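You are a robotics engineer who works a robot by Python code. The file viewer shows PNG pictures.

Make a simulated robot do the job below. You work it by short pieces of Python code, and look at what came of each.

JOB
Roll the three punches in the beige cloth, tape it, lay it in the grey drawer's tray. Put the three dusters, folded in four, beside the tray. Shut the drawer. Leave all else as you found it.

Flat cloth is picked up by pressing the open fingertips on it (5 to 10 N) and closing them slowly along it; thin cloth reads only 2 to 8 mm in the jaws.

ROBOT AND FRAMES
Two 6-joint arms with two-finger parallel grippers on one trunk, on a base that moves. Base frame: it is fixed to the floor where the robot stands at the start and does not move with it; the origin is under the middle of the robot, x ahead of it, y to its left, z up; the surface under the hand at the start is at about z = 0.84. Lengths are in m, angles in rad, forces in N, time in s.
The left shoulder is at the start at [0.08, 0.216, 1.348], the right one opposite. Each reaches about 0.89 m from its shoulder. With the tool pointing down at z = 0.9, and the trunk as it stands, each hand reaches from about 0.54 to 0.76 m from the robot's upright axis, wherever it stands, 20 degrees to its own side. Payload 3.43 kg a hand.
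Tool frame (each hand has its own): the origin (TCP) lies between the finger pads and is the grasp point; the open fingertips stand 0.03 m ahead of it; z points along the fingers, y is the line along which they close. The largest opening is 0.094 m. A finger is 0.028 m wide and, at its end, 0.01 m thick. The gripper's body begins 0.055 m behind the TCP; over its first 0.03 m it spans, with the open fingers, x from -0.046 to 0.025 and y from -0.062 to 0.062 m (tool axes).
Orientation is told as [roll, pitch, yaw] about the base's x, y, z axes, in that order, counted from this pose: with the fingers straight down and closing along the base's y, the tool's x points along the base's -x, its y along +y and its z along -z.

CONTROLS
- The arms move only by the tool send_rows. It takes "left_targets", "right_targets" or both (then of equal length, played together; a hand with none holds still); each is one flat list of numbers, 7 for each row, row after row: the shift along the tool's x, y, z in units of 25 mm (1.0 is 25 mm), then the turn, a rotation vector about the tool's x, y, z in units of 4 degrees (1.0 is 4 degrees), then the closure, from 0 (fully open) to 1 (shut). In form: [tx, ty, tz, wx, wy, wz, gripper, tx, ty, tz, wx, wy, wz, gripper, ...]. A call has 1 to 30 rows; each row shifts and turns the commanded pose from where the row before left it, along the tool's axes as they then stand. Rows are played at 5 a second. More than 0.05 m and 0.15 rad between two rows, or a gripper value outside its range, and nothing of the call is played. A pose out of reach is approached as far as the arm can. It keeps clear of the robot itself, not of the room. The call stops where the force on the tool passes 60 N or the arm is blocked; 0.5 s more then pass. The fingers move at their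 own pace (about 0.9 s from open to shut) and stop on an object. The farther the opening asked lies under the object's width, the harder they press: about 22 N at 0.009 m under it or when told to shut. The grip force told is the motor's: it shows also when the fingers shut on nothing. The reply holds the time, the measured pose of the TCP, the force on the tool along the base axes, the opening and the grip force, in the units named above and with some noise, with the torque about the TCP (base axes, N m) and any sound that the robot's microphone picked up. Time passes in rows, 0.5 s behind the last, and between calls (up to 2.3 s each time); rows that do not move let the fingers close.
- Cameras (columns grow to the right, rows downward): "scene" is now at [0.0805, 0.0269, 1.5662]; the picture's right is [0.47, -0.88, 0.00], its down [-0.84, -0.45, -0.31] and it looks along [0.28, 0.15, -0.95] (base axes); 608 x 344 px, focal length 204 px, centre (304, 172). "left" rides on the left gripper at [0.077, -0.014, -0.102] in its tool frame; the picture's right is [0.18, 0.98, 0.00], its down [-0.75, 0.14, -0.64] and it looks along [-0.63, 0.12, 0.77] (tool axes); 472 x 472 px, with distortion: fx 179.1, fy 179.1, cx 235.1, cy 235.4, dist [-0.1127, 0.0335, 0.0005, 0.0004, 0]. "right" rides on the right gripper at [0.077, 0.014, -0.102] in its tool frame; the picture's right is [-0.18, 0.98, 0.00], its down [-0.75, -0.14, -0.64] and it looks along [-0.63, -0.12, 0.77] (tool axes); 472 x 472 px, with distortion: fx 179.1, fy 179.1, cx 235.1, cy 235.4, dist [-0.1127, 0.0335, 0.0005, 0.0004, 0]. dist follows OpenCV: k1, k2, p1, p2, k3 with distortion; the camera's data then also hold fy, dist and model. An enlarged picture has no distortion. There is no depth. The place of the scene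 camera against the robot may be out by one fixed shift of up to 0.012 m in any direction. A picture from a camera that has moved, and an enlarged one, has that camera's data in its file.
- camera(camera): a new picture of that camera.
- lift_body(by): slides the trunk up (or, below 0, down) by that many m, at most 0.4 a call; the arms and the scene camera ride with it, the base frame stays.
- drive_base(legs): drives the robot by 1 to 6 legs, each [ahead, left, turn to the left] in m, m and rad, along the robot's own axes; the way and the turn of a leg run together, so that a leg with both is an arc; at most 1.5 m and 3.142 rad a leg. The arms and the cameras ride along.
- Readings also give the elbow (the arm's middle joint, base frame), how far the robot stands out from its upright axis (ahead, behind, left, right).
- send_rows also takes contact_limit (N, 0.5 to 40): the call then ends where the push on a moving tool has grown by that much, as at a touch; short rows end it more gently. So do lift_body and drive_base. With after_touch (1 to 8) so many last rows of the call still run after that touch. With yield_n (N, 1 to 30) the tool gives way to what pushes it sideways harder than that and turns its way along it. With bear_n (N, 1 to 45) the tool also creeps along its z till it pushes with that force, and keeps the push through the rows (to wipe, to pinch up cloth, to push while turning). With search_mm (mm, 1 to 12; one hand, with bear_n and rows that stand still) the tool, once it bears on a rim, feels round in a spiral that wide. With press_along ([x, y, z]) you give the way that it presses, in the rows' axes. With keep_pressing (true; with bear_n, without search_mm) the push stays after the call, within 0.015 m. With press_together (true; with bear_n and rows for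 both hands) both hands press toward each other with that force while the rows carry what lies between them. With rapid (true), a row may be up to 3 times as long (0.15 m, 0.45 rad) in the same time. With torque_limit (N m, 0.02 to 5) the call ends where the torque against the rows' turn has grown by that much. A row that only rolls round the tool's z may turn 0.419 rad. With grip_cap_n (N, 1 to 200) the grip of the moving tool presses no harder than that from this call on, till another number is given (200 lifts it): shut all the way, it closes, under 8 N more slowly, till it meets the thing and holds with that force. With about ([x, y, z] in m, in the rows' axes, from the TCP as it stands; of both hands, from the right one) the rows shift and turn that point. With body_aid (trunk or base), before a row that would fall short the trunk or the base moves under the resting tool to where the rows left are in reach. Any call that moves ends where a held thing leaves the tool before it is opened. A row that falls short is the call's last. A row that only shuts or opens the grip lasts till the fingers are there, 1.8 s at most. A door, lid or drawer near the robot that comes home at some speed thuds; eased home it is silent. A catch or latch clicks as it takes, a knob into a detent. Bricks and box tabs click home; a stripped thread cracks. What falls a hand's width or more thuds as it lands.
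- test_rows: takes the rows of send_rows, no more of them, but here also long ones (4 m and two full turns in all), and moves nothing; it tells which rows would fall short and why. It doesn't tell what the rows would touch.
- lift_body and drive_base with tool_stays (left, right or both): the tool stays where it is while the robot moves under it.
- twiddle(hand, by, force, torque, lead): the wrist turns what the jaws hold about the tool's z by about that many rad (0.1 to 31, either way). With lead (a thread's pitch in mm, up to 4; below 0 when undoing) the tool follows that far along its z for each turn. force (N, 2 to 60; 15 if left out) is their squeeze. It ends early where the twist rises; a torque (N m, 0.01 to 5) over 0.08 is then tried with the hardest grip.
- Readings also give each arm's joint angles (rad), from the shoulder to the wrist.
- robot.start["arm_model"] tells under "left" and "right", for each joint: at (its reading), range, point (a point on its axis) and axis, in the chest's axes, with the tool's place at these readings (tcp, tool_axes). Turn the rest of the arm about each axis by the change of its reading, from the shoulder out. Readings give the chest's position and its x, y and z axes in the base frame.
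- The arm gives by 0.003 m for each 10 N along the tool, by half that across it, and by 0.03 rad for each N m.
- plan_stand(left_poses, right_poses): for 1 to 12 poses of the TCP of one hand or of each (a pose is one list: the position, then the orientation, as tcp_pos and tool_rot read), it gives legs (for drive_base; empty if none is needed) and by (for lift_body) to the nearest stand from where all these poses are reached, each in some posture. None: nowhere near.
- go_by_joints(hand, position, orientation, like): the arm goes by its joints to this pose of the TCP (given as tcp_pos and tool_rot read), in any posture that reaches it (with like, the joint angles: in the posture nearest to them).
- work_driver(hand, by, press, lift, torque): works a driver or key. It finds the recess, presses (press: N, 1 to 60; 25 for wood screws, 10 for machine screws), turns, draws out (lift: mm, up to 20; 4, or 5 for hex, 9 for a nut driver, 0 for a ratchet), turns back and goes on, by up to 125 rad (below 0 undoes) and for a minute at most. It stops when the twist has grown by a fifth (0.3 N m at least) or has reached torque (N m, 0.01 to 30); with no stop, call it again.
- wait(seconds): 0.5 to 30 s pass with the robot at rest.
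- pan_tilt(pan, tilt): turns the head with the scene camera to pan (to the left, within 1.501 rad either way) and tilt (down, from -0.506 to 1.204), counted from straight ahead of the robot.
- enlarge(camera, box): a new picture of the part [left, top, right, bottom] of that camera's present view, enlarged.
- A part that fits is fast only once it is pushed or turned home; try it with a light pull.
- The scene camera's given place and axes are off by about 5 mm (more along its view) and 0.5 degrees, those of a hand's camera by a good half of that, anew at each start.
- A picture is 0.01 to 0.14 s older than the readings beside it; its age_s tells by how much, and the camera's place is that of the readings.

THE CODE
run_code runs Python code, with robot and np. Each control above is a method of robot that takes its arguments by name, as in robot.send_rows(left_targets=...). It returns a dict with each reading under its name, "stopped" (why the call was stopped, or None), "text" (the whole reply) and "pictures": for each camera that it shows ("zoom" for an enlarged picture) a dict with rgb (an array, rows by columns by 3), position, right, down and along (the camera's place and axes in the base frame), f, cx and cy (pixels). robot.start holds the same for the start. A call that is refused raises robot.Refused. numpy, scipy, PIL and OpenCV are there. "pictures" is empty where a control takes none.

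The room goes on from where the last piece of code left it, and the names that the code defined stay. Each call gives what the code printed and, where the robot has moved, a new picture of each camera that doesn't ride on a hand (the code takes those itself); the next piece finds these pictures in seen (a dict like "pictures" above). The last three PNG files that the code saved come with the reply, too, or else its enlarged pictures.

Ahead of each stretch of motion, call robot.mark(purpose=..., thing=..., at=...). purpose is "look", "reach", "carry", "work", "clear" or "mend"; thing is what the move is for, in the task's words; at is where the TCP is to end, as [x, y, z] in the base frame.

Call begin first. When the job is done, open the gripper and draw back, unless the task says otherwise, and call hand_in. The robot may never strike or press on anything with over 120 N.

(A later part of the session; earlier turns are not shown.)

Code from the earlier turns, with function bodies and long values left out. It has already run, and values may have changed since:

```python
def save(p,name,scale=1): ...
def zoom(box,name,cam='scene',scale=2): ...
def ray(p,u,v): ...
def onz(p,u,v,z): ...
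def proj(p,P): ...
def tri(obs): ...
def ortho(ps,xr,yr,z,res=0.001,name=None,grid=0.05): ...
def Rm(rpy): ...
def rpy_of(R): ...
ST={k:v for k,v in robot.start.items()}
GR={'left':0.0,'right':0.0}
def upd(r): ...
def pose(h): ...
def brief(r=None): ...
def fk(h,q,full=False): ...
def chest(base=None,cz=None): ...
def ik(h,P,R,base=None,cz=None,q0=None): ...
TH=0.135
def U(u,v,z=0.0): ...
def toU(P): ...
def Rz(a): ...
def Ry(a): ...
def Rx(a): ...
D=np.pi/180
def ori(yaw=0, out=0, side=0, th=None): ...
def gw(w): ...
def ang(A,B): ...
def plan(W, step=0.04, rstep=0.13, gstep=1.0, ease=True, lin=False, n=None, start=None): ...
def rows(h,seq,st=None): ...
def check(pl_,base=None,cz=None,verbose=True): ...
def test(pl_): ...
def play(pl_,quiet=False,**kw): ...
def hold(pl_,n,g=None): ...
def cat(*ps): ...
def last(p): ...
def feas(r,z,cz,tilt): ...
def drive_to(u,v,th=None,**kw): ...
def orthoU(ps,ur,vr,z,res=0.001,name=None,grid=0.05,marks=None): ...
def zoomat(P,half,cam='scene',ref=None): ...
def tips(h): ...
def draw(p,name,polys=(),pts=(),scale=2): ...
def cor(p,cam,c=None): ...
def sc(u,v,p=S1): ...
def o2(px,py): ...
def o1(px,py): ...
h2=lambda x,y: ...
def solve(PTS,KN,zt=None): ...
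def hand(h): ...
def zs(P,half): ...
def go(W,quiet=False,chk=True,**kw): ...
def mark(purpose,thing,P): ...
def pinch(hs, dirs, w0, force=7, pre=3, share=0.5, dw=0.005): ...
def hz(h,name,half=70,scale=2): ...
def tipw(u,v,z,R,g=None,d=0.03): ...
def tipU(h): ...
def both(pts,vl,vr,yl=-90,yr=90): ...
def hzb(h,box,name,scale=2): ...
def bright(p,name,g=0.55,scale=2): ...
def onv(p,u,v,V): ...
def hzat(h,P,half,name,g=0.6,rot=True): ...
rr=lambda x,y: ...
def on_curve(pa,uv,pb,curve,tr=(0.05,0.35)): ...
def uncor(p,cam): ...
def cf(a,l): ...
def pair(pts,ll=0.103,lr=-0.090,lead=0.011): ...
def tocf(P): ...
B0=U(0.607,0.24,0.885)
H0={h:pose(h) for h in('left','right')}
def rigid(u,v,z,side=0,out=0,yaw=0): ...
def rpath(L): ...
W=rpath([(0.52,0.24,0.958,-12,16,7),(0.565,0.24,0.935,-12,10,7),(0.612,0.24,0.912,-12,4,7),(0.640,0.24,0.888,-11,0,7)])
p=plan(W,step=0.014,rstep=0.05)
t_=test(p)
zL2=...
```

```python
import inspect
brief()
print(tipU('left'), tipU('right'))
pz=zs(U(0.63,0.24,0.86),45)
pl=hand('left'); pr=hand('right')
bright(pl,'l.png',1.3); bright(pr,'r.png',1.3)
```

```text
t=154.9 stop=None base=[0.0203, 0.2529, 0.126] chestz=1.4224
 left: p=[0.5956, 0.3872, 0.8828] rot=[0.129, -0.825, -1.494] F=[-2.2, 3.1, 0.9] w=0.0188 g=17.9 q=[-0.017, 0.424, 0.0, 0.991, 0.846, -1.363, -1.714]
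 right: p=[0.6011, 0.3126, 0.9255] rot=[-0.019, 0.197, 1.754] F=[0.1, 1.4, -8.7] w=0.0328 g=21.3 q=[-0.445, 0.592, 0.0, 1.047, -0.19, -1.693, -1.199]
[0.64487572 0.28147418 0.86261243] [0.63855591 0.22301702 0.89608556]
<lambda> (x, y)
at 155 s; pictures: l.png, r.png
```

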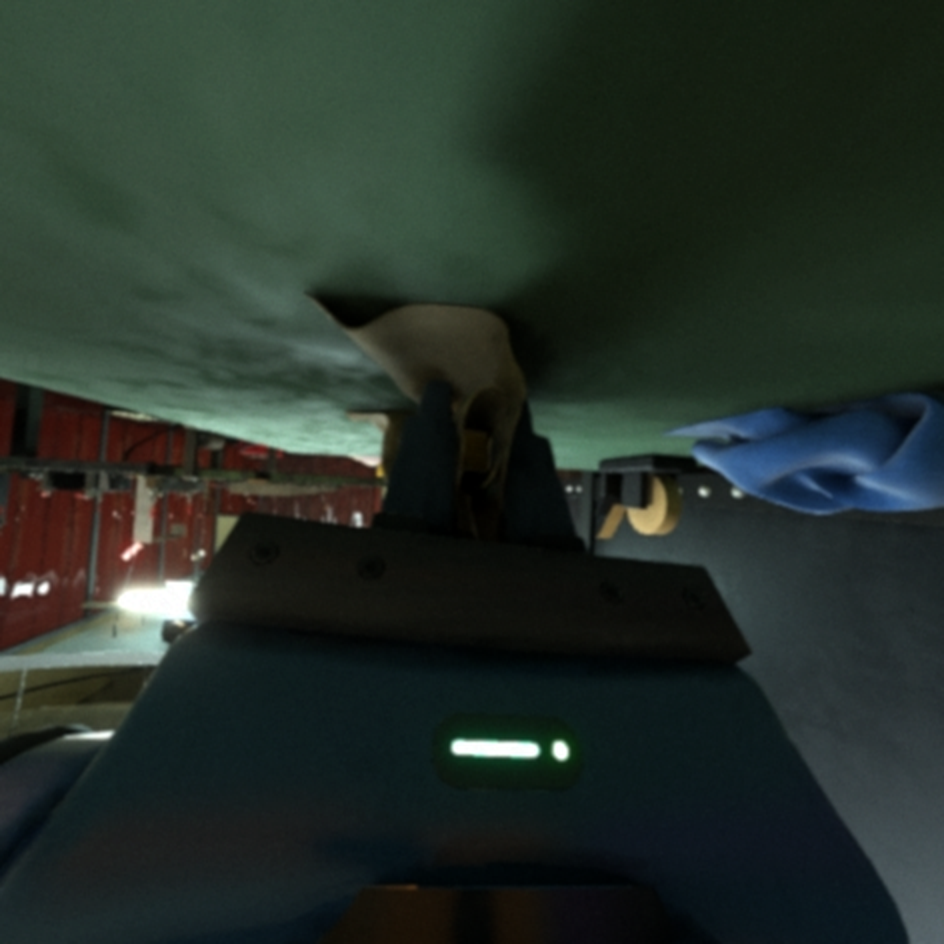

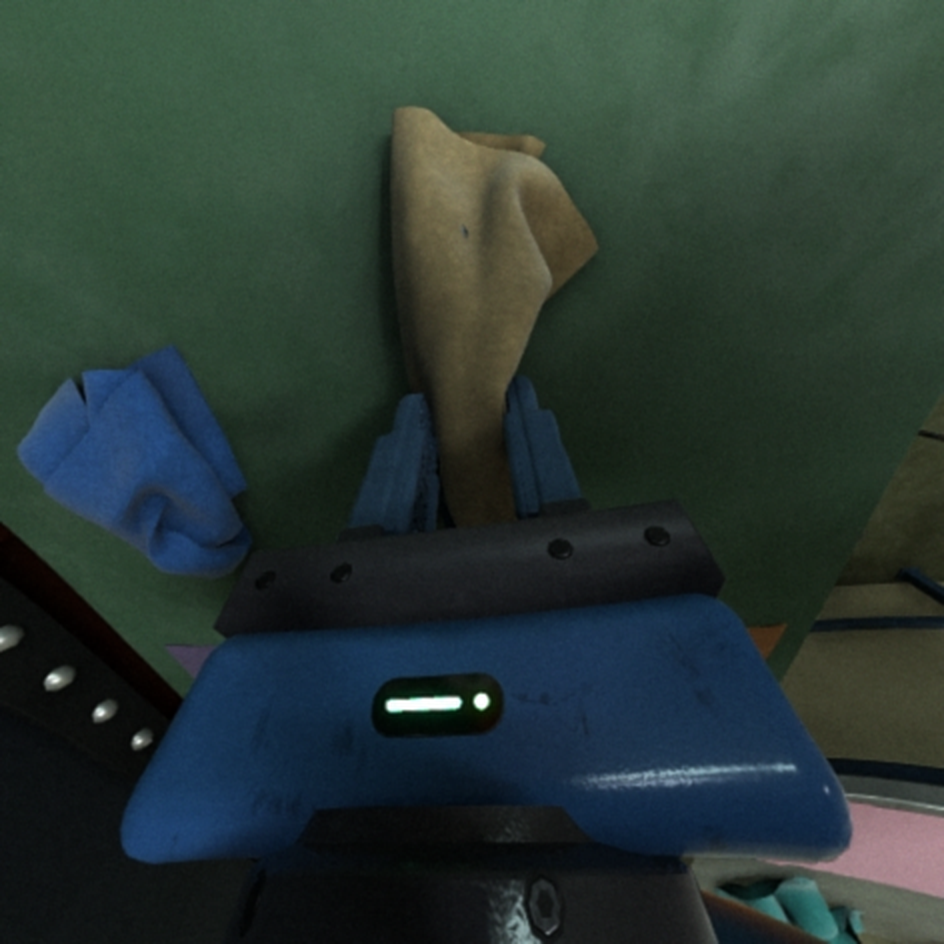

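```python
ps=zs(U(0.63,0.24,0.86),45); save(ps,'s.png',1)
a=hzat('left',U(0.64,0.28,0.862),70,'l.png')
b=hzat('right',U(0.63,0.17,0.865),95,'r.png')
```

```text
at 155 s; pictures: s.png, l.png, r.png
```

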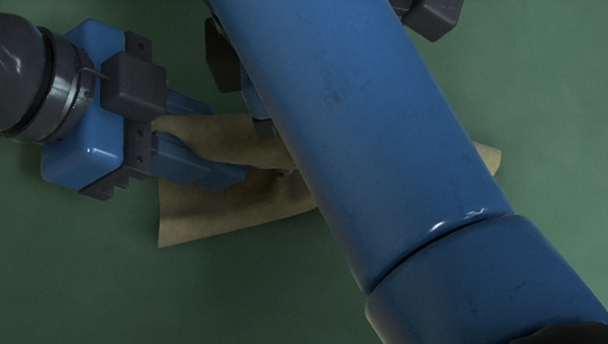

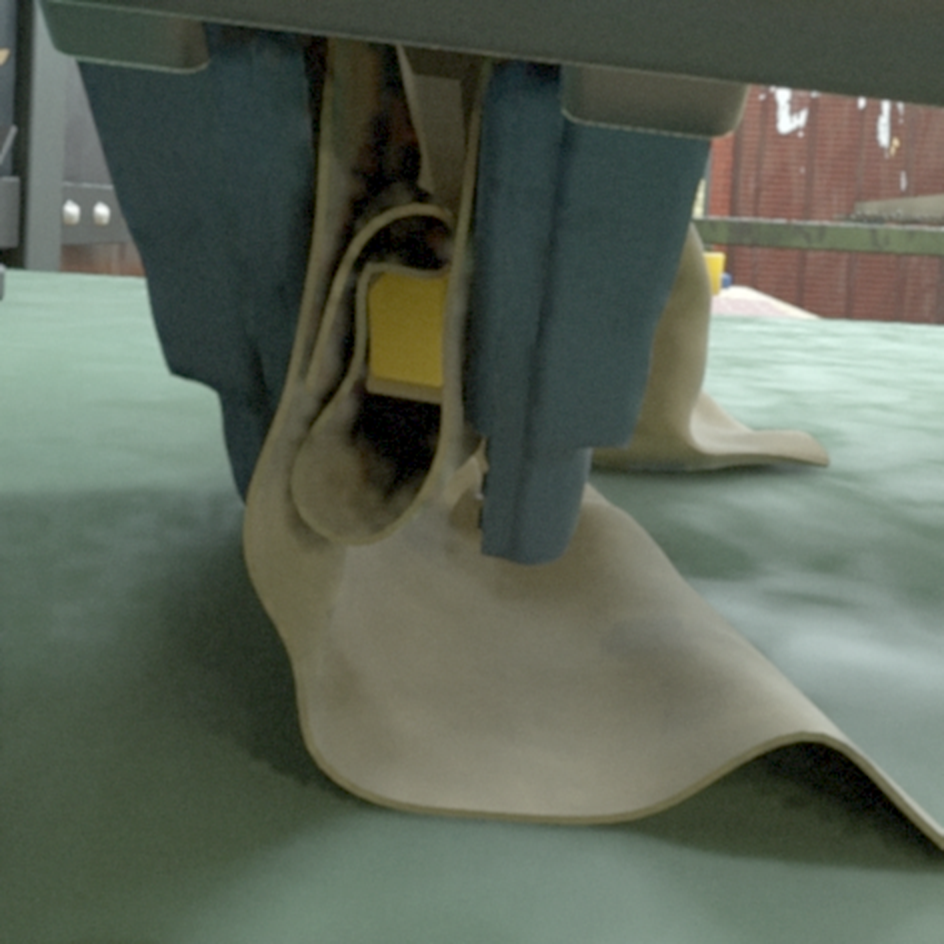

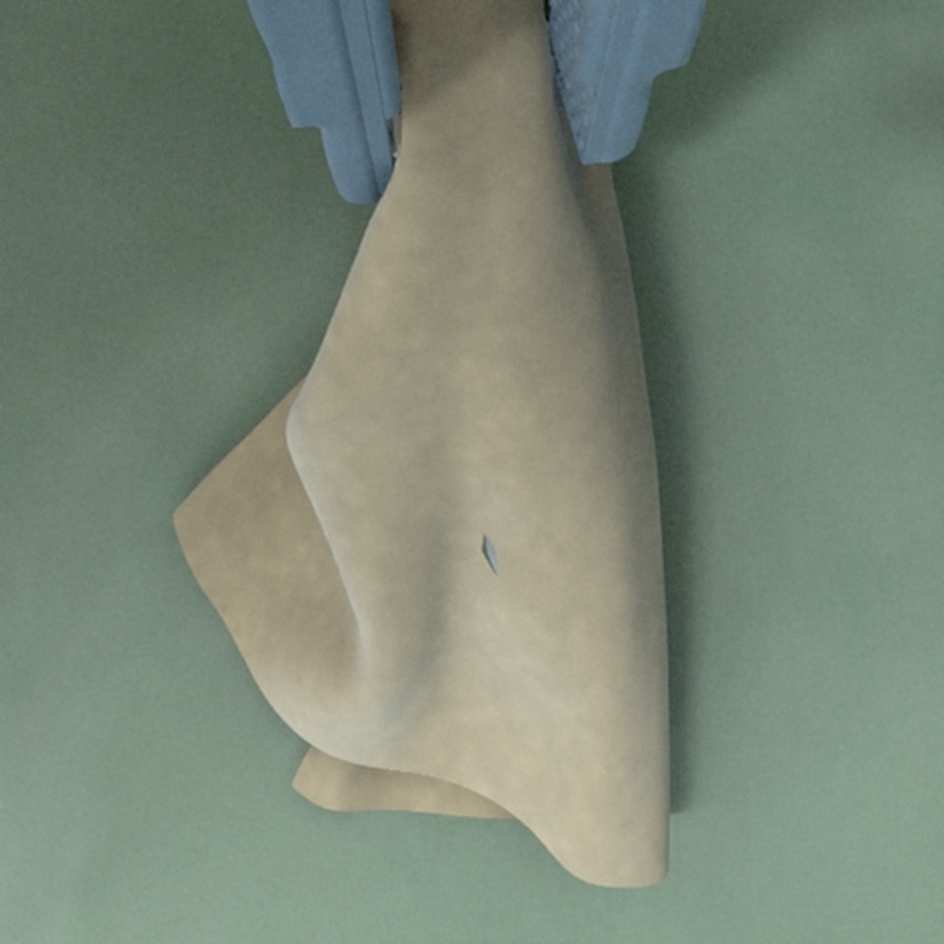

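```python
for nm,(x,y),z in [('tail corner R',(295,785),0.843),('tail',(510,815),0.842),('far wall foot',(680,812),0.842),('top R',(620,885),0.875),('top R',(620,885),0.89),('flap corner',(175,515),0.842),('flap edge',(300,380),0.842),('poke',(490,555),0.895),('bulge',(288,430),0.88),('bulge2',(330,750),0.865)]:
    print(nm, np.round(toU(onz(b,*rr(x,y),z)),3))
pts=[(943,845),(810,738),(700,785),(620,822),(400,808),(320,765),(298,680),(245,550),(290,390),(325,150),(330,40)]
C=np.array([toU(onv(a,*rr(x,y),0.335)) for x,y in pts]); print(np.round(C,3)); print(np.linalg.norm(np.diff(C,axis=0),axis=1).sum())
pts=[(485,60),(460,240),(445,460),(410,520),(350,543),(295,480),(345,280),(410,210),(450,225),(440,270),(370,270),(355,370),(300,440)]
C=np.array([toU(onv(a,*rr(x,y),0.335)) for x,y in pts]); print(np.round(C,3)); print(np.cumsum(np.linalg.norm(np.diff(C,axis=0),axis=1)))
print(np.round(toU(onz(a,*rr(828,460),0.843)),3))
for x,y in [(158,247),(240,228),(315,207),(150,122),(500,152),(497,175)]:
    print(x,y,np.round(toU(onz(ps,x,y,0.845)),3))
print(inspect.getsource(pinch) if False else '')
import dis
print(plan.__doc__, pinch.__doc__, both.__doc__, rigid.__doc__)
```

```text
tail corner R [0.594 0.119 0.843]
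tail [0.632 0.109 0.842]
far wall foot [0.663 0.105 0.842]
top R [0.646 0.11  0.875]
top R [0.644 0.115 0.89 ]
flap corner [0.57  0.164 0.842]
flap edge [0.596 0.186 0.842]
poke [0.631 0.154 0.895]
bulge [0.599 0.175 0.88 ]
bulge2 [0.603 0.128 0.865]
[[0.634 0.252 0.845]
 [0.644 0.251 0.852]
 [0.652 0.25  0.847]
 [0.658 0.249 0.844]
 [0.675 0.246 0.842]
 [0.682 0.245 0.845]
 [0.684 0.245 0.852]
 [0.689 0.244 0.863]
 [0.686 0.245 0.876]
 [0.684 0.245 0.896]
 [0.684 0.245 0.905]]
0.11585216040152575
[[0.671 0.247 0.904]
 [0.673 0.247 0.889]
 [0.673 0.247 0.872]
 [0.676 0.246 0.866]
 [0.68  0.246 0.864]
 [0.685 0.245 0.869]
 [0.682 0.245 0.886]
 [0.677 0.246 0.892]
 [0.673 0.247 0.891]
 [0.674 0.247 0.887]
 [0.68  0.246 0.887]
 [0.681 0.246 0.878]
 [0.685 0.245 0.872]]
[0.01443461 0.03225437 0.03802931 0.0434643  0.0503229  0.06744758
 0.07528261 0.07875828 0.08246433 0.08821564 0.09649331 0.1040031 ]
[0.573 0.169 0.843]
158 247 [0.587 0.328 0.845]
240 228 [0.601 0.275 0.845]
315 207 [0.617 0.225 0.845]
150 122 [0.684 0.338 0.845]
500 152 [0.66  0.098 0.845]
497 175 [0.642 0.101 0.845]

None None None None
at 155 s; pictures: none, as the robot has not moved
```

```python
def onV(p,x,y,V):
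    A=toU(onz(p,x,y,0.84)); B=toU(onz(p,x,y,0.85))
    t=(V-A[1])/(B[1]-A[1]); return A+t*(B-A)
P,R=pose('left')[:2]
print(P,GR)
mark('mend','beige cloth and brass punch',P+np.array([0,0,-0.007]))
p=plan({'left':[(P+np.array([0,0,-0.007]),R,GR['left'])]})
p=hold(p,1,{'left':gw(0.05)})
r=play(p)
a=hzat('left',U(0.64,0.28,0.885),110,'l.png')
b=hzat('right',U(0.63,0.17,0.865),95,'r.png')
```

```text
[0.5956 0.3872 0.8828] {'left': 1.0, 'right': 1.0}
t=156.2 stop=None base=[0.0203, 0.2529, 0.126] chestz=1.4225
 left: p=[0.5955, 0.3871, 0.8755] rot=[0.126, -0.826, -1.484] F=[1.3, 2.0, -0.7] w=0.0496 g=0.1 q=[-0.017, 0.429, 0.0, 0.958, 0.852, -1.34, -1.728]
 right: p=[0.6008, 0.3127, 0.9268] rot=[-0.017, 0.195, 1.754] F=[-0.2, 0.8, -8.6] w=0.0324 g=20.7 q=[-0.445, 0.593, 0.0, 1.051, -0.19, -1.698, -1.199]
  | left joints allow a turn about the tool's z of: [1.222, -4.712]
at 156 s; pictures: scene, l.png, r.png
```

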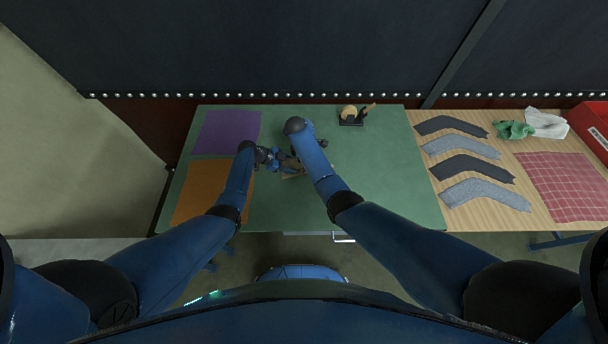

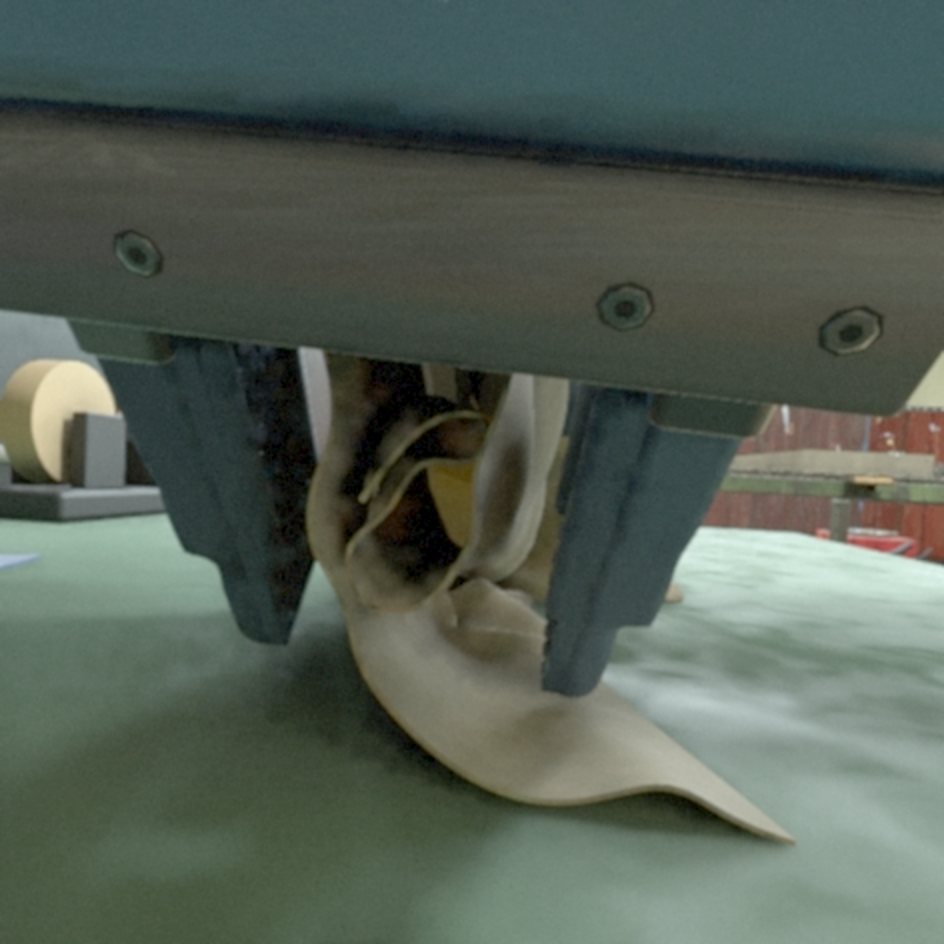

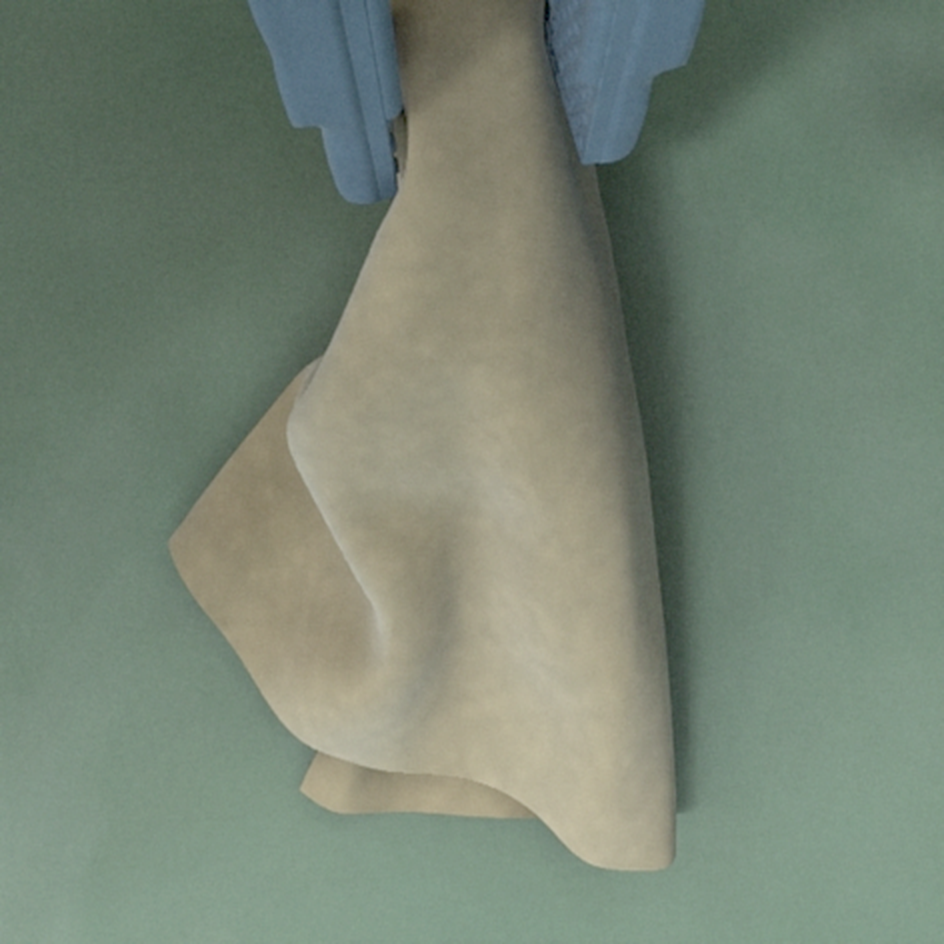

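```python
np.set_printoptions(precision=3,suppress=True)
def axU(R):
    Rz=np.array([[np.cos(TH),np.sin(TH),0],[-np.sin(TH),np.cos(TH),0],[0,0,1]])
    M=R.as_matrix() if hasattr(R,'as_matrix') else np.array(R)
    return Rz@M
print(type(ori(0,0,0)))
print(axU(ori(-180,60,0)))
print(axU(pose('left')[1]))
print(tipw(0.59,0.155,0.854,ori(-180,60,0),0.5))
for yaw in (-180,-90,90):
  for out in (45,60,68):
    for (u,v) in ((0.53,0.155),(0.59,0.15),(0.66,0.12),(0.70,0.12)):
        w=tipw(u,v,0.856,ori(yaw,out,0))
        print(yaw,out,u,v,ik('left',w[0],w[1]))
print(ST.keys())
```

```text
<class 'numpy.ndarray'>
[[ 0.5    0.     0.866]
 [ 0.    -1.    -0.   ]
 [ 0.866  0.    -0.5  ]]
[[ 0.033  0.995  0.09 ]
 [ 0.677  0.044 -0.735]
 [-0.735  0.085 -0.672]]
(array([0.538, 0.23 , 0.869]), array([[ 0.495,  0.135,  0.858],
       [ 0.067, -0.991,  0.117],
       [ 0.866,  0.   , -0.5  ]]), 0.5)
-180 45 0.53 0.155 (array([-0.925,  0.081,  0.   ,  1.473, -0.682, -1.124, -2.041]), 9.586133267240354e-09, array([0.119, 0.429, 1.065]))
-180 45 0.59 0.15 (array([-0.818,  0.205,  0.   ,  1.315, -0.652, -1.031, -2.112]), 2.3655956807684623e-10, array([0.157, 0.407, 1.075]))
-180 45 0.66 0.12 (array([-0.755,  0.442,  0.   ,  0.963, -0.673, -0.902, -2.087]), 2.191172211963296e-08, array([0.225, 0.366, 1.111]))
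-180 45 0.7 0.12 (array([-0.702,  0.572,  0.   ,  0.744, -0.699, -0.8  , -2.065]), 2.1496356855760557e-10, array([0.263, 0.353, 1.138]))
-180 60 0.53 0.155 (array([-1.008,  0.05 ,  0.   ,  1.354, -1.055, -1.01 , -1.708]), 1.7620972293809223e-10, array([0.107, 0.434, 1.063]))
-180 60 0.59 0.15 (array([-0.887,  0.166,  0.   ,  1.209, -1.053, -0.892, -1.75 ]), 5.035109262493691e-12, array([0.142, 0.41 , 1.071]))
-180 60 0.66 0.12 (array([-0.81 ,  0.408,  0.   ,  0.855, -1.131, -0.774, -1.662]), 2.3924371830955685e-08, array([0.21 , 0.364, 1.105]))
-180 60 0.7 0.12 (array([-0.751,  0.547,  0.   ,  0.618, -1.229, -0.686, -1.558]), 3.7820279702413186e-08, array([0.251, 0.348, 1.133]))
-180 68 0.53 0.155 (array([-1.042,  0.058,  0.   ,  1.247, -1.28 , -0.997, -1.495]), 2.0122189490333633e-08, array([0.108, 0.431, 1.063]))
-180 68 0.59 0.15 (array([-0.915,  0.174,  0.   ,  1.1  , -1.313, -0.872, -1.499]), 1.3950066315712675e-08, array([0.142, 0.406, 1.072]))
-180 68 0.66 0.12 (array([-0.833,  0.435,  0.   ,  0.707, -1.45 , -0.771, -1.341]), 1.3629649278211841e-13, array([0.214, 0.356, 1.11 ]))
-180 68 0.7 0.12 (array([-0.772,  0.644,  0.   ,  0.321, -1.673, -0.715, -1.08 ]), 1.9322333845937826e-08, array([0.27 , 0.328, 1.155]))
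-90 45 0.53 0.155 (array([-0.924,  0.081,  0.   ,  1.474, -0.682, -1.124, -0.471]), 6.665002213073777e-10, array([0.119, 0.429, 1.065]))
-90 45 0.59 0.15 (array([-0.818,  0.205,  0.   ,  1.315, -0.652, -1.031, -0.542]), 1.8896130944715922e-10, array([0.157, 0.407, 1.075]))
-90 45 0.66 0.12 (array([-0.755,  0.442,  0.   ,  0.963, -0.673, -0.902, -0.516]), 2.989578972929198e-08, array([0.225, 0.366, 1.111]))
-90 45 0.7 0.12 (array([-0.702,  0.572,  0.   ,  0.744, -0.699, -0.8  , -0.494]), 8.246771565033421e-11, array([0.263, 0.353, 1.138]))
-90 60 0.53 0.155 (array([-1.007,  0.05 ,  0.   ,  1.355, -1.055, -1.01 , -0.138]), 2.000484683228386e-11, array([0.107, 0.434, 1.063]))
-90 60 0.59 0.15 (array([-0.886,  0.166,  0.   ,  1.209, -1.052, -0.892, -0.179]), 7.397081326238995e-11, array([0.142, 0.41 , 1.071]))
-90 60 0.66 0.12 (array([-0.81 ,  0.408,  0.   ,  0.855, -1.131, -0.774, -0.091]), 2.4591578199465204e-11, array([0.21 , 0.364, 1.105]))
-90 60 0.7 0.12 (array([-0.751,  0.547,  0.   ,  0.619, -1.228, -0.686,  0.012]), 1.6044955350126686e-12, array([0.251, 0.348, 1.133]))
-90 68 0.53 0.155 (array([-1.042,  0.058,  0.   ,  1.247, -1.28 , -0.997,  0.076]), 6.033807365770283e-14, array([0.108, 0.431, 1.063]))
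-90 68 0.59 0.15 (array([-0.915,  0.173,  0.   ,  1.101, -1.313, -0.872,  0.072]), 1.10339326310784e-11, array([0.142, 0.407, 1.072]))
-90 68 0.66 0.12 (array([-0.833,  0.434,  0.   ,  0.708, -1.449, -0.771,  0.229]), 2.4859522146428703e-09, array([0.214, 0.356, 1.11 ]))
-90 68 0.7 0.12 (array([-0.771,  0.642,  0.   ,  0.325, -1.671, -0.715,  0.487]), 4.2004786055527847e-11, array([0.269, 0.328, 1.155]))
90 45 0.53 0.155 (array([-0.924,  0.08 ,  0.   ,  1.473,  2.46 ,  1.123, -0.471]), 7.148503830348868e-15, array([0.118, 0.43 , 1.064]))
90 45 0.59 0.15 (array([-0.818,  0.204,  0.   ,  1.315,  2.49 ,  1.03 , -0.541]), 3.5599924938782557e-09, array([0.157, 0.407, 1.075]))
90 45 0.66 0.12 (array([-0.755,  0.442,  0.   ,  0.963,  2.468,  0.902, -0.516]), 7.879056956581462e-12, array([0.225, 0.366, 1.111]))
90 45 0.7 0.12 (array([-0.702,  0.571,  0.   ,  0.744,  2.443,  0.8  , -0.494]), 6.472178975624914e-14, array([0.263, 0.353, 1.138]))
90 60 0.53 0.155 (array([-1.007,  0.049,  0.   ,  1.355,  2.087,  1.009, -0.137]), 5.824539821356233e-10, array([0.107, 0.434, 1.063]))
90 60 0.59 0.15 (array([-0.886,  0.166,  0.   ,  1.209,  2.089,  0.891, -0.179]), 4.008996604808875e-09, array([0.142, 0.41 , 1.071]))
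90 60 0.66 0.12 (array([-0.81 ,  0.408,  0.   ,  0.855,  2.011,  0.774, -0.091]), 6.97824261041941e-09, array([0.21 , 0.365, 1.105]))
90 60 0.7 0.12 (array([-0.751,  0.547,  0.   ,  0.619,  1.913,  0.686,  0.012]), 3.074272103664898e-09, array([0.251, 0.348, 1.132]))
90 68 0.53 0.155 (array([-1.042,  0.058,  0.   ,  1.247,  1.861,  0.997,  0.076]), 3.770236840891745e-12, array([0.108, 0.431, 1.063]))
90 68 0.59 0.15 (array([-0.915,  0.173,  0.   ,  1.101,  1.829,  0.871,  0.072]), 2.188406727236336e-11, array([0.142, 0.407, 1.072]))
90 68 0.66 0.12 (array([-0.833,  0.434,  0.   ,  0.708,  1.692,  0.77 ,  0.229]), 1.914116129869546e-10, array([0.214, 0.356, 1.11 ]))
90 68 0.7 0.12 (array([-0.771,  0.643,  0.   ,  0.324,  1.47 ,  0.715,  0.488]), 9.214049064780161e-12, array([0.27 , 0.328, 1.155]))
dict_keys(['stopped', 'text', 't', 'left_tcp_pos', 'left_tool_rot', 'left_force', 'left_moment', 'left_width', 'left_gripper_force', 'left_joint angles', 'left_elbow', 'right_tcp_pos', 'right_tool_rot', 'right_force', 'right_moment', 'right_width', 'right_gripper_force', 'right_joint angles', 'right_elbow', 'trunk travel left (down, up)', 'robot x, y, heading', 'stands out', 'chest position', 'chest axes', 'head pan, tilt', 'pictures', 'arm_model', "right joints allow a turn about the tool's z of", 'stopped in row 9 (right hand)', 'left_mean force', 'right_mean force', "left joints allow a turn about the tool's z of", 'stopped in row 6 (left hand)'])
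at 156 s; pictures: none, as the robot has not moved
```

```python
P,R=pose('left')[:2]
W={'left':[tipw(0.640,0.335,0.895,R,gw(0.05)),
           tipw(0.56,0.33,0.905,ori(-120,25,-25),gw(0.05)),
           tipw(0.515,0.24,0.895,ori(-160,50,-5),gw(0.05)),
           tipw(0.535,0.155,0.872,ori(-180,58,0),gw(0.05))]}
p=plan(W,step=0.04,rstep=0.13)
print(check(p)); t=test(p); print(str(t)[:600])
```

```text
left 21 rows; worst 0.0 qmin [-0.99 -0.21  0.    1.04 -0.97 -1.53 -1.92] qmax [ 0.1   0.41  0.    1.97  0.84 -1.03 -1.69] elbow zmin 1.058
{'left': 1.8345988018154272e-08}
every row is in reach
{'stopped': None, 'text': 'every row is in reach', 'every row is in reach': '', 'pictures': {}}
at 156 s; pictures: scene
```

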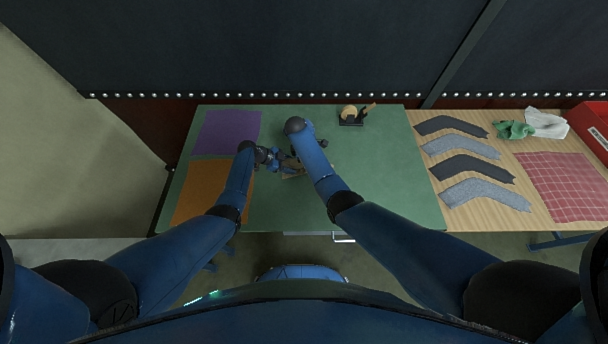

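```python
mark('mend','loose corner of the beige cloth',W['left'][-1][0])
r=play(p)
pl=hand('left'); bright(pl,'l0.png',0.7)
a=hzat('left',U(0.62,0.17,0.87),90,'l.png',rot=False)
b=hzat('right',U(0.62,0.17,0.865),95,'r.png')
```

```text
t=160.8 stop=None base=[0.0203, 0.2529, 0.126] chestz=1.4225
 left: p=[0.4836, 0.2221, 0.8882] rot=[0.002, 1.016, -3.002] F=[2.5, 3.6, -1.6] w=0.0496 g=0.1 q=[-0.99, 0.056, 0.0, 1.422, -0.977, -1.038, -1.81]
 right: p=[0.6007, 0.3126, 0.9267] rot=[-0.017, 0.195, 1.754] F=[-0.2, 0.3, -8.0] w=0.0324 g=20.6 q=[-0.445, 0.593, 0.0, 1.049, -0.19, -1.698, -1.199]
  | left joints allow a turn about the tool's z of: [1.047, -4.712]
at 161 s; pictures: scene, l0.png, l.png, r.png
```

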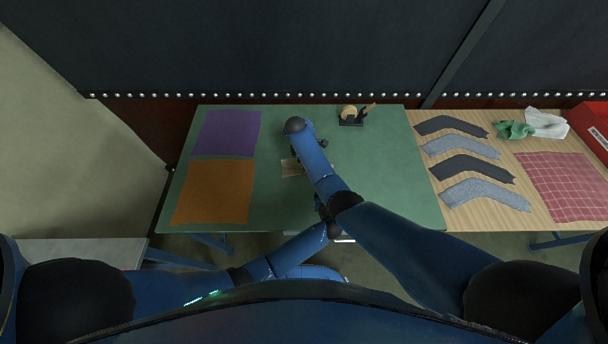

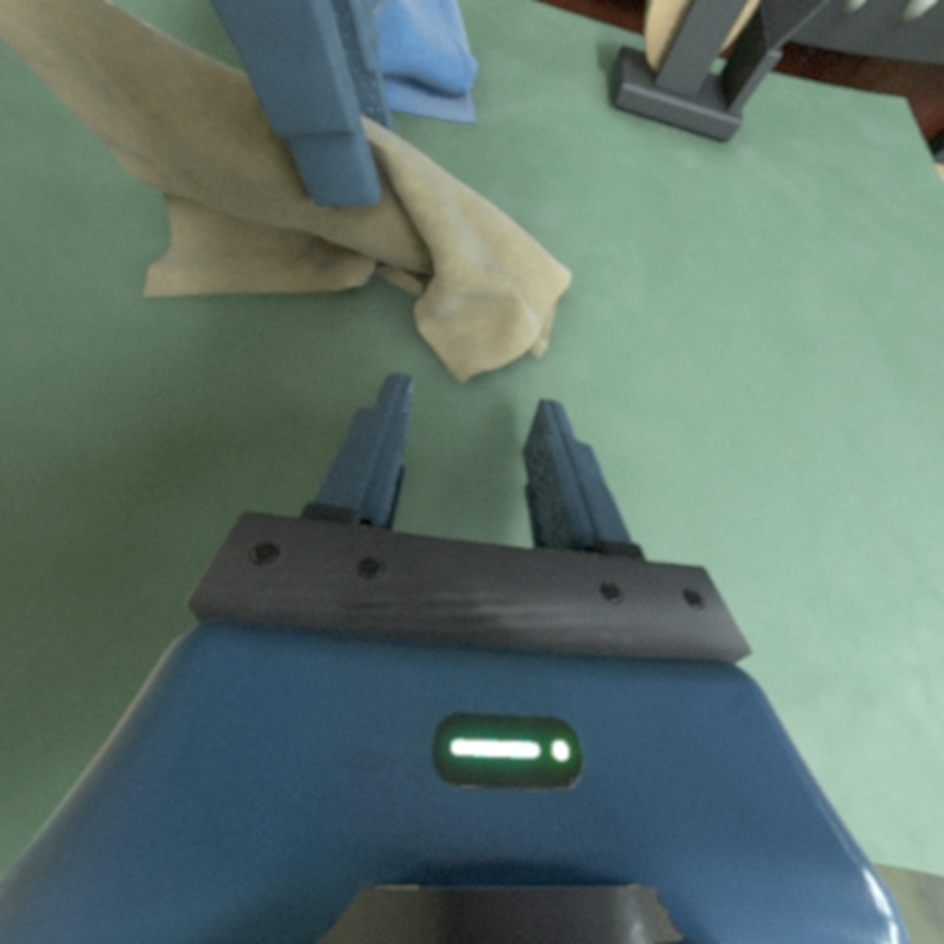

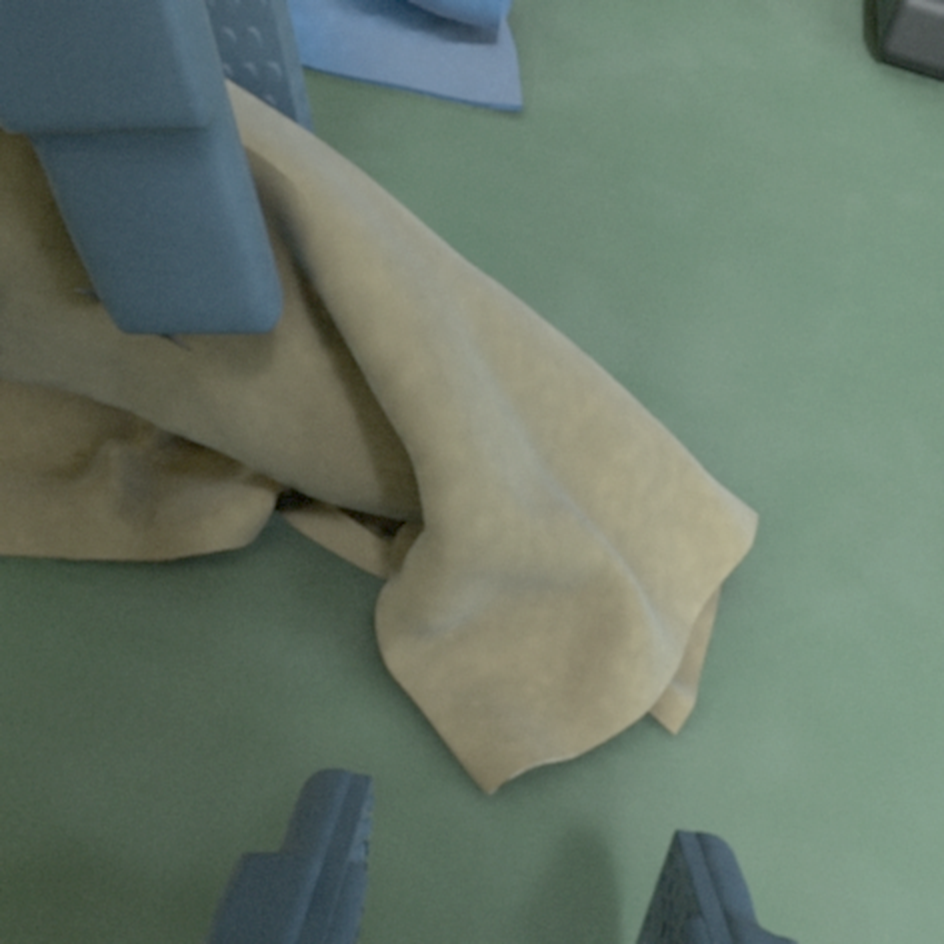

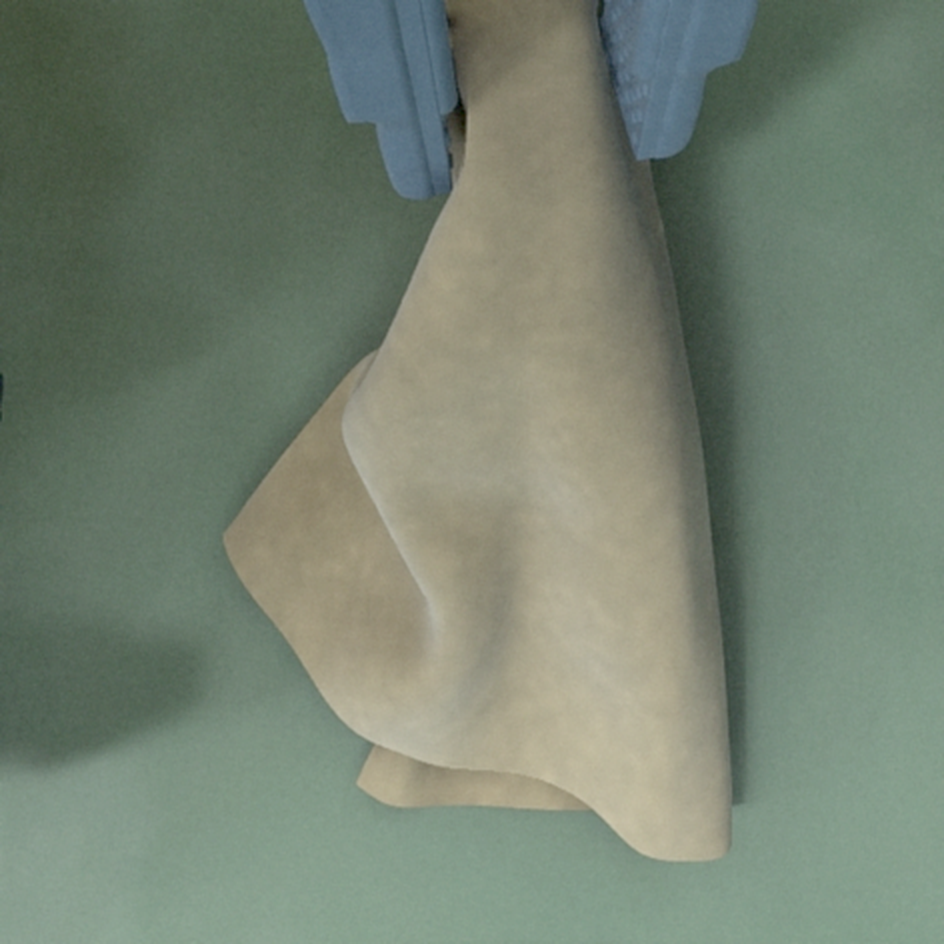

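```python
def onU(p,x,y,UU):
    A=toU(onz(p,x,y,0.84)); B=toU(onz(p,x,y,0.85))
    t=(UU-A[0])/(B[0]-A[0]); return A+t*(B-A)
def T2(pa,xa,pb,xb):
    o=tri([(pa,*xa),(pb,*xb)])
    return o
print(T2(a,(493,793),b,rr(224,537)))
for nm,xa,xb in [('corner',(493,793),(224,537)),('tail corner',(677,733),(357,785)),('top right',(752,515),(722,852)),('edge turn',(377,620),(372,352)),('mouth near',(672,660),(400,760))]:
    o=T2(a,xa,b,rr(*xb)); P=o[0] if isinstance(o,tuple) else o
    print(nm,toU(P))
for x,y in [(0,380),(130,410),(280,482),(350,510),(420,520)]:
    print('sling',x,y,onU(a,x,y,0.63),onU(a,x,y,0.64))
for x,y in [(230,85),(450,250),(600,370),(750,505)]:
    print('top',x,y,onU(a,x,y,0.655))
for x,y in [(0,555),(240,545),(280,510),(385,578)]:
    print('tail edge',toU(onz(a,x,y,0.842)))
c=hzat('left',U(0.63,0.26,0.87),110,'l.png',rot=False)
```

```text
(array([0.505, 0.235, 0.976]), [0.0702382055086235, 0.07023820550862349])
corner [0.532 0.165 0.976]
tail corner [0.538 0.146 0.971]
top right [0.561 0.129 0.974]
edge turn [0.541 0.159 0.918]
mouth near [0.542 0.134 0.955]
sling 0 380 [0.63  0.328 0.714] [0.64  0.338 0.696]
sling 130 410 [0.63  0.237 0.701] [0.64  0.241 0.683]
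sling 280 482 [0.63  0.095 0.599] [0.64  0.09  0.574]
sling 350 510 [ 0.63  -0.004  0.543] [ 0.64  -0.015  0.514]
sling 420 520 [ 0.63  -0.094  0.543] [ 0.64  -0.11   0.515]
top 230 85 [0.655 0.183 0.906]
top 450 250 [0.655 0.071 0.865]
top 600 370 [ 0.655 -0.068  0.81 ]
top 750 505 [ 0.655 -0.395  0.669]
tail edge [0.489 0.24  0.842]
tail edge [0.504 0.154 0.842]
tail edge [0.52  0.14  0.842]
tail edge [0.498 0.094 0.842]
at 161 s; pictures: l.png
```

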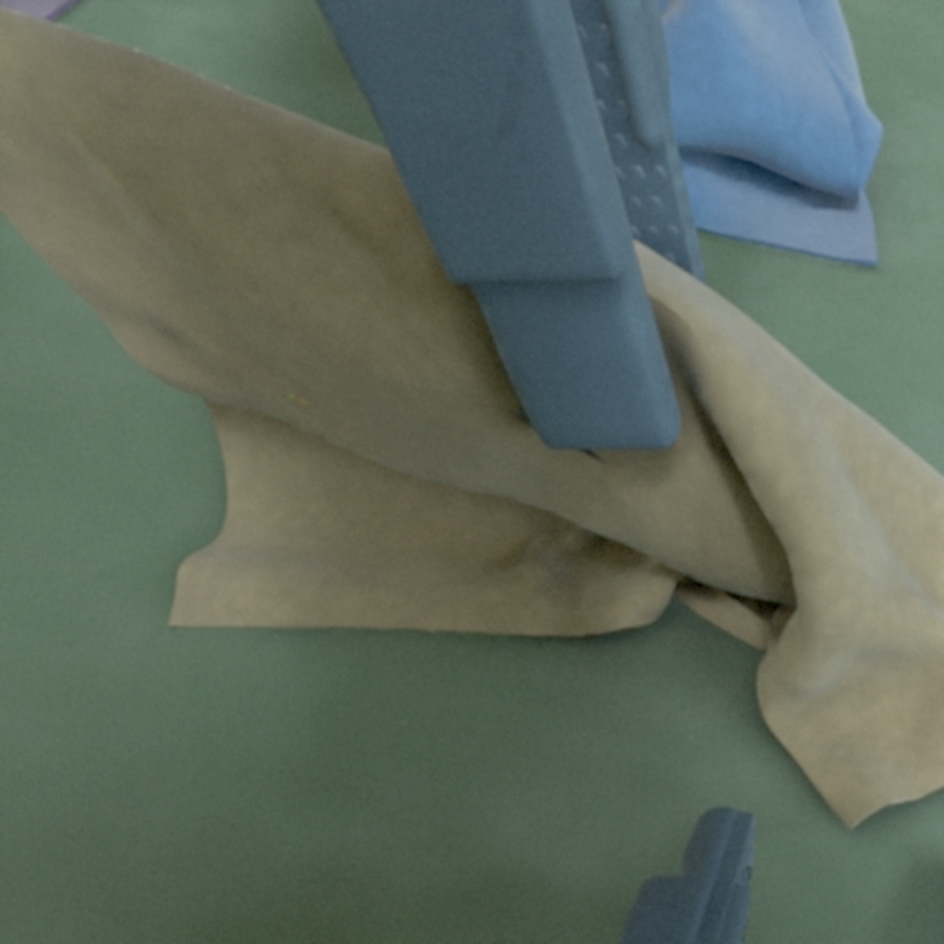

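```python
for nm,xa,xb in [('corner',(493,793),(224,537)),('tail corner',(677,733),(357,785)),('top right',(752,515),(722,852)),('edge turn',(377,620),(372,352)),('mouth near',(672,660),(400,760))]:
    o=T2(a,h2(*xa),b,rr(*xb))
    print(nm,toU(o[0]),np.round(o[1],4))
for x,y in [(0,380),(130,410),(280,482),(350,510),(420,520)]:
    print('sling',x,y,onU(a,*h2(x,y),0.63),onU(a,*h2(x,y),0.64))
for x,y in [(230,85),(450,250),(600,370),(750,505)]:
    print('top',x,y,onU(a,*h2(x,y),0.655))
for x,y in [(0,555),(240,545),(280,510),(385,578)]:
    print('tail edge',toU(onz(a,*h2(x,y),0.842)))
for x,y in [(297,400),(150,372),(200,395),(0,215),(0,10),(385,150)]:
    print('c',x,y,onU(c,*h2(x,y),0.628),onU(c,*h2(x,y),0.645))
print(toU(onz(c,*h2(170,625),0.842)))
```

```text
corner [0.569 0.159 0.844] [0. 0.]
tail corner [0.595 0.118 0.843] [0. 0.]
top right [0.657 0.103 0.851] [0. 0.]
edge turn [0.601 0.189 0.853] [0. 0.]
mouth near [0.604 0.123 0.855] [0. 0.]
sling 0 380 [0.63  0.269 0.866] [0.64  0.275 0.858]
sling 130 410 [0.63  0.244 0.866] [0.64  0.249 0.857]
sling 280 482 [0.63  0.215 0.856] [0.64  0.217 0.847]
sling 350 510 [0.63  0.2   0.853] [0.64  0.201 0.843]
sling 420 520 [0.63  0.184 0.854] [0.64  0.184 0.845]
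top 230 85 [0.655 0.223 0.909]
top 450 250 [0.655 0.183 0.893]
top 600 370 [0.655 0.15  0.878]
top 750 505 [0.655 0.105 0.855]
tail edge [0.609 0.273 0.842]
tail edge [0.624 0.224 0.842]
tail edge [0.637 0.217 0.842]
tail edge [0.623 0.19  0.842]
c 297 400 [0.628 0.294 0.881] [0.645 0.307 0.868]
c 150 372 [0.628 0.324 0.88 ] [0.645 0.341 0.867]
c 200 395 [0.628 0.316 0.877] [0.645 0.332 0.864]
c 0 215 [0.628 0.332 0.903] [0.645 0.349 0.892]
c 0 10 [0.628 0.307 0.931] [0.645 0.322 0.923]
c 385 150 [0.628 0.255 0.927] [0.645 0.264 0.918]
[0.594 0.335 0.842]
at 161 s; pictures: none, as the robot has not moved
```

```python
a2=hzat('left',U(0.595,0.145,0.848),36,'l.png',rot=False)
b2=hzat('right',U(0.61,0.13,0.85),45,'r.png')
```

```text
at 161 s; pictures: l.png, r.png
```

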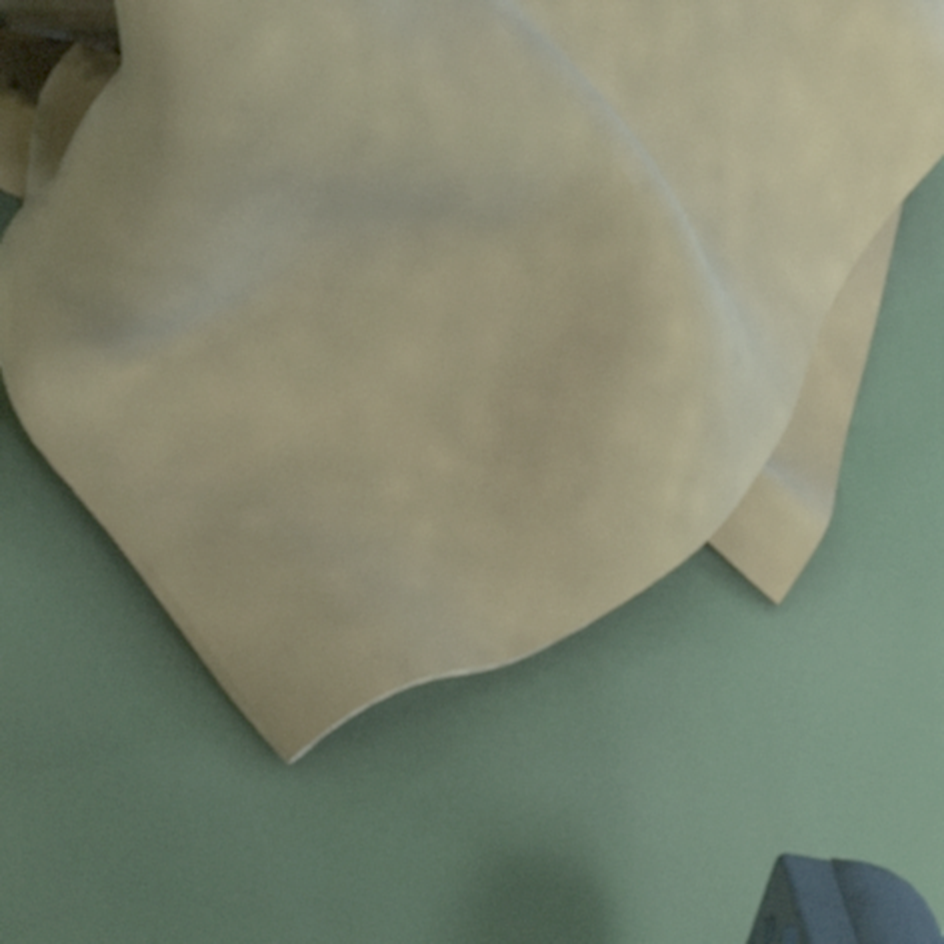

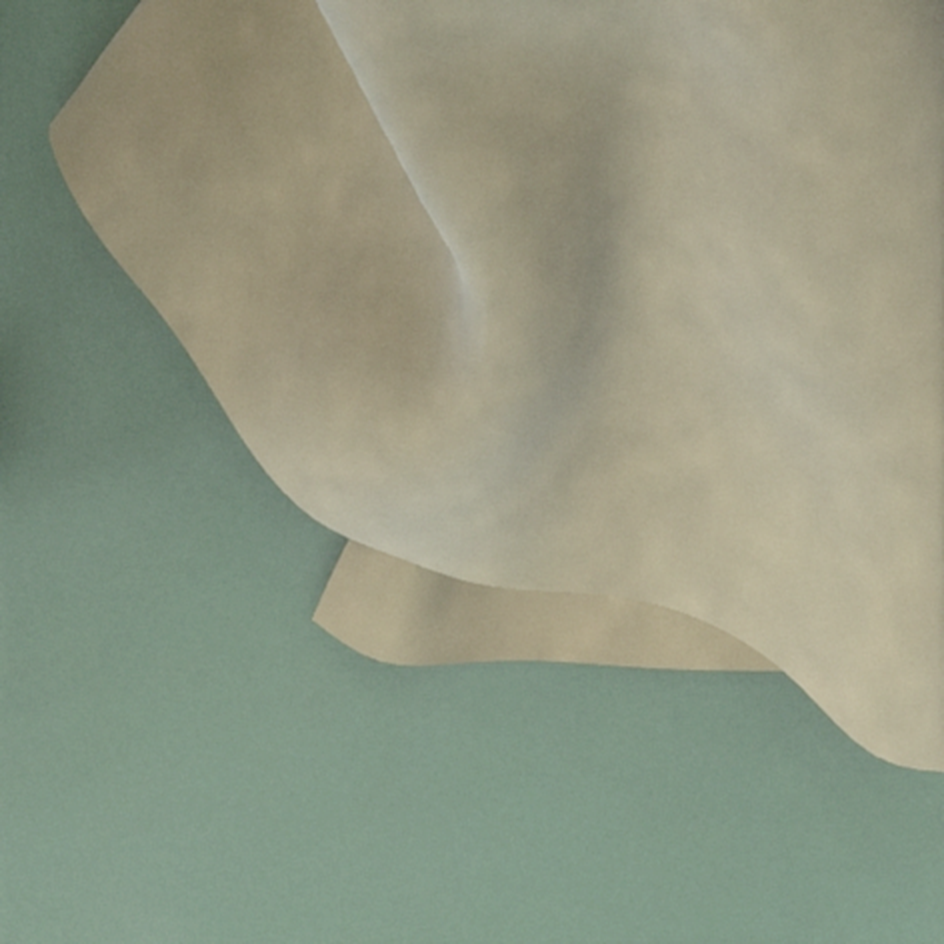

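```python
a3=hzat('left',U(0.63,0.125,0.86),50,'l.png',rot=False)
b3=hzat('right',U(0.63,0.125,0.86),60,'r.png')
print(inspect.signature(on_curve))
print(toU(a3['position']),toU(b3['position']))
```

```text
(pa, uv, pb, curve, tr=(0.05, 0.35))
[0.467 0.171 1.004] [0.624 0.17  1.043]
at 161 s; pictures: l.png, r.png
```

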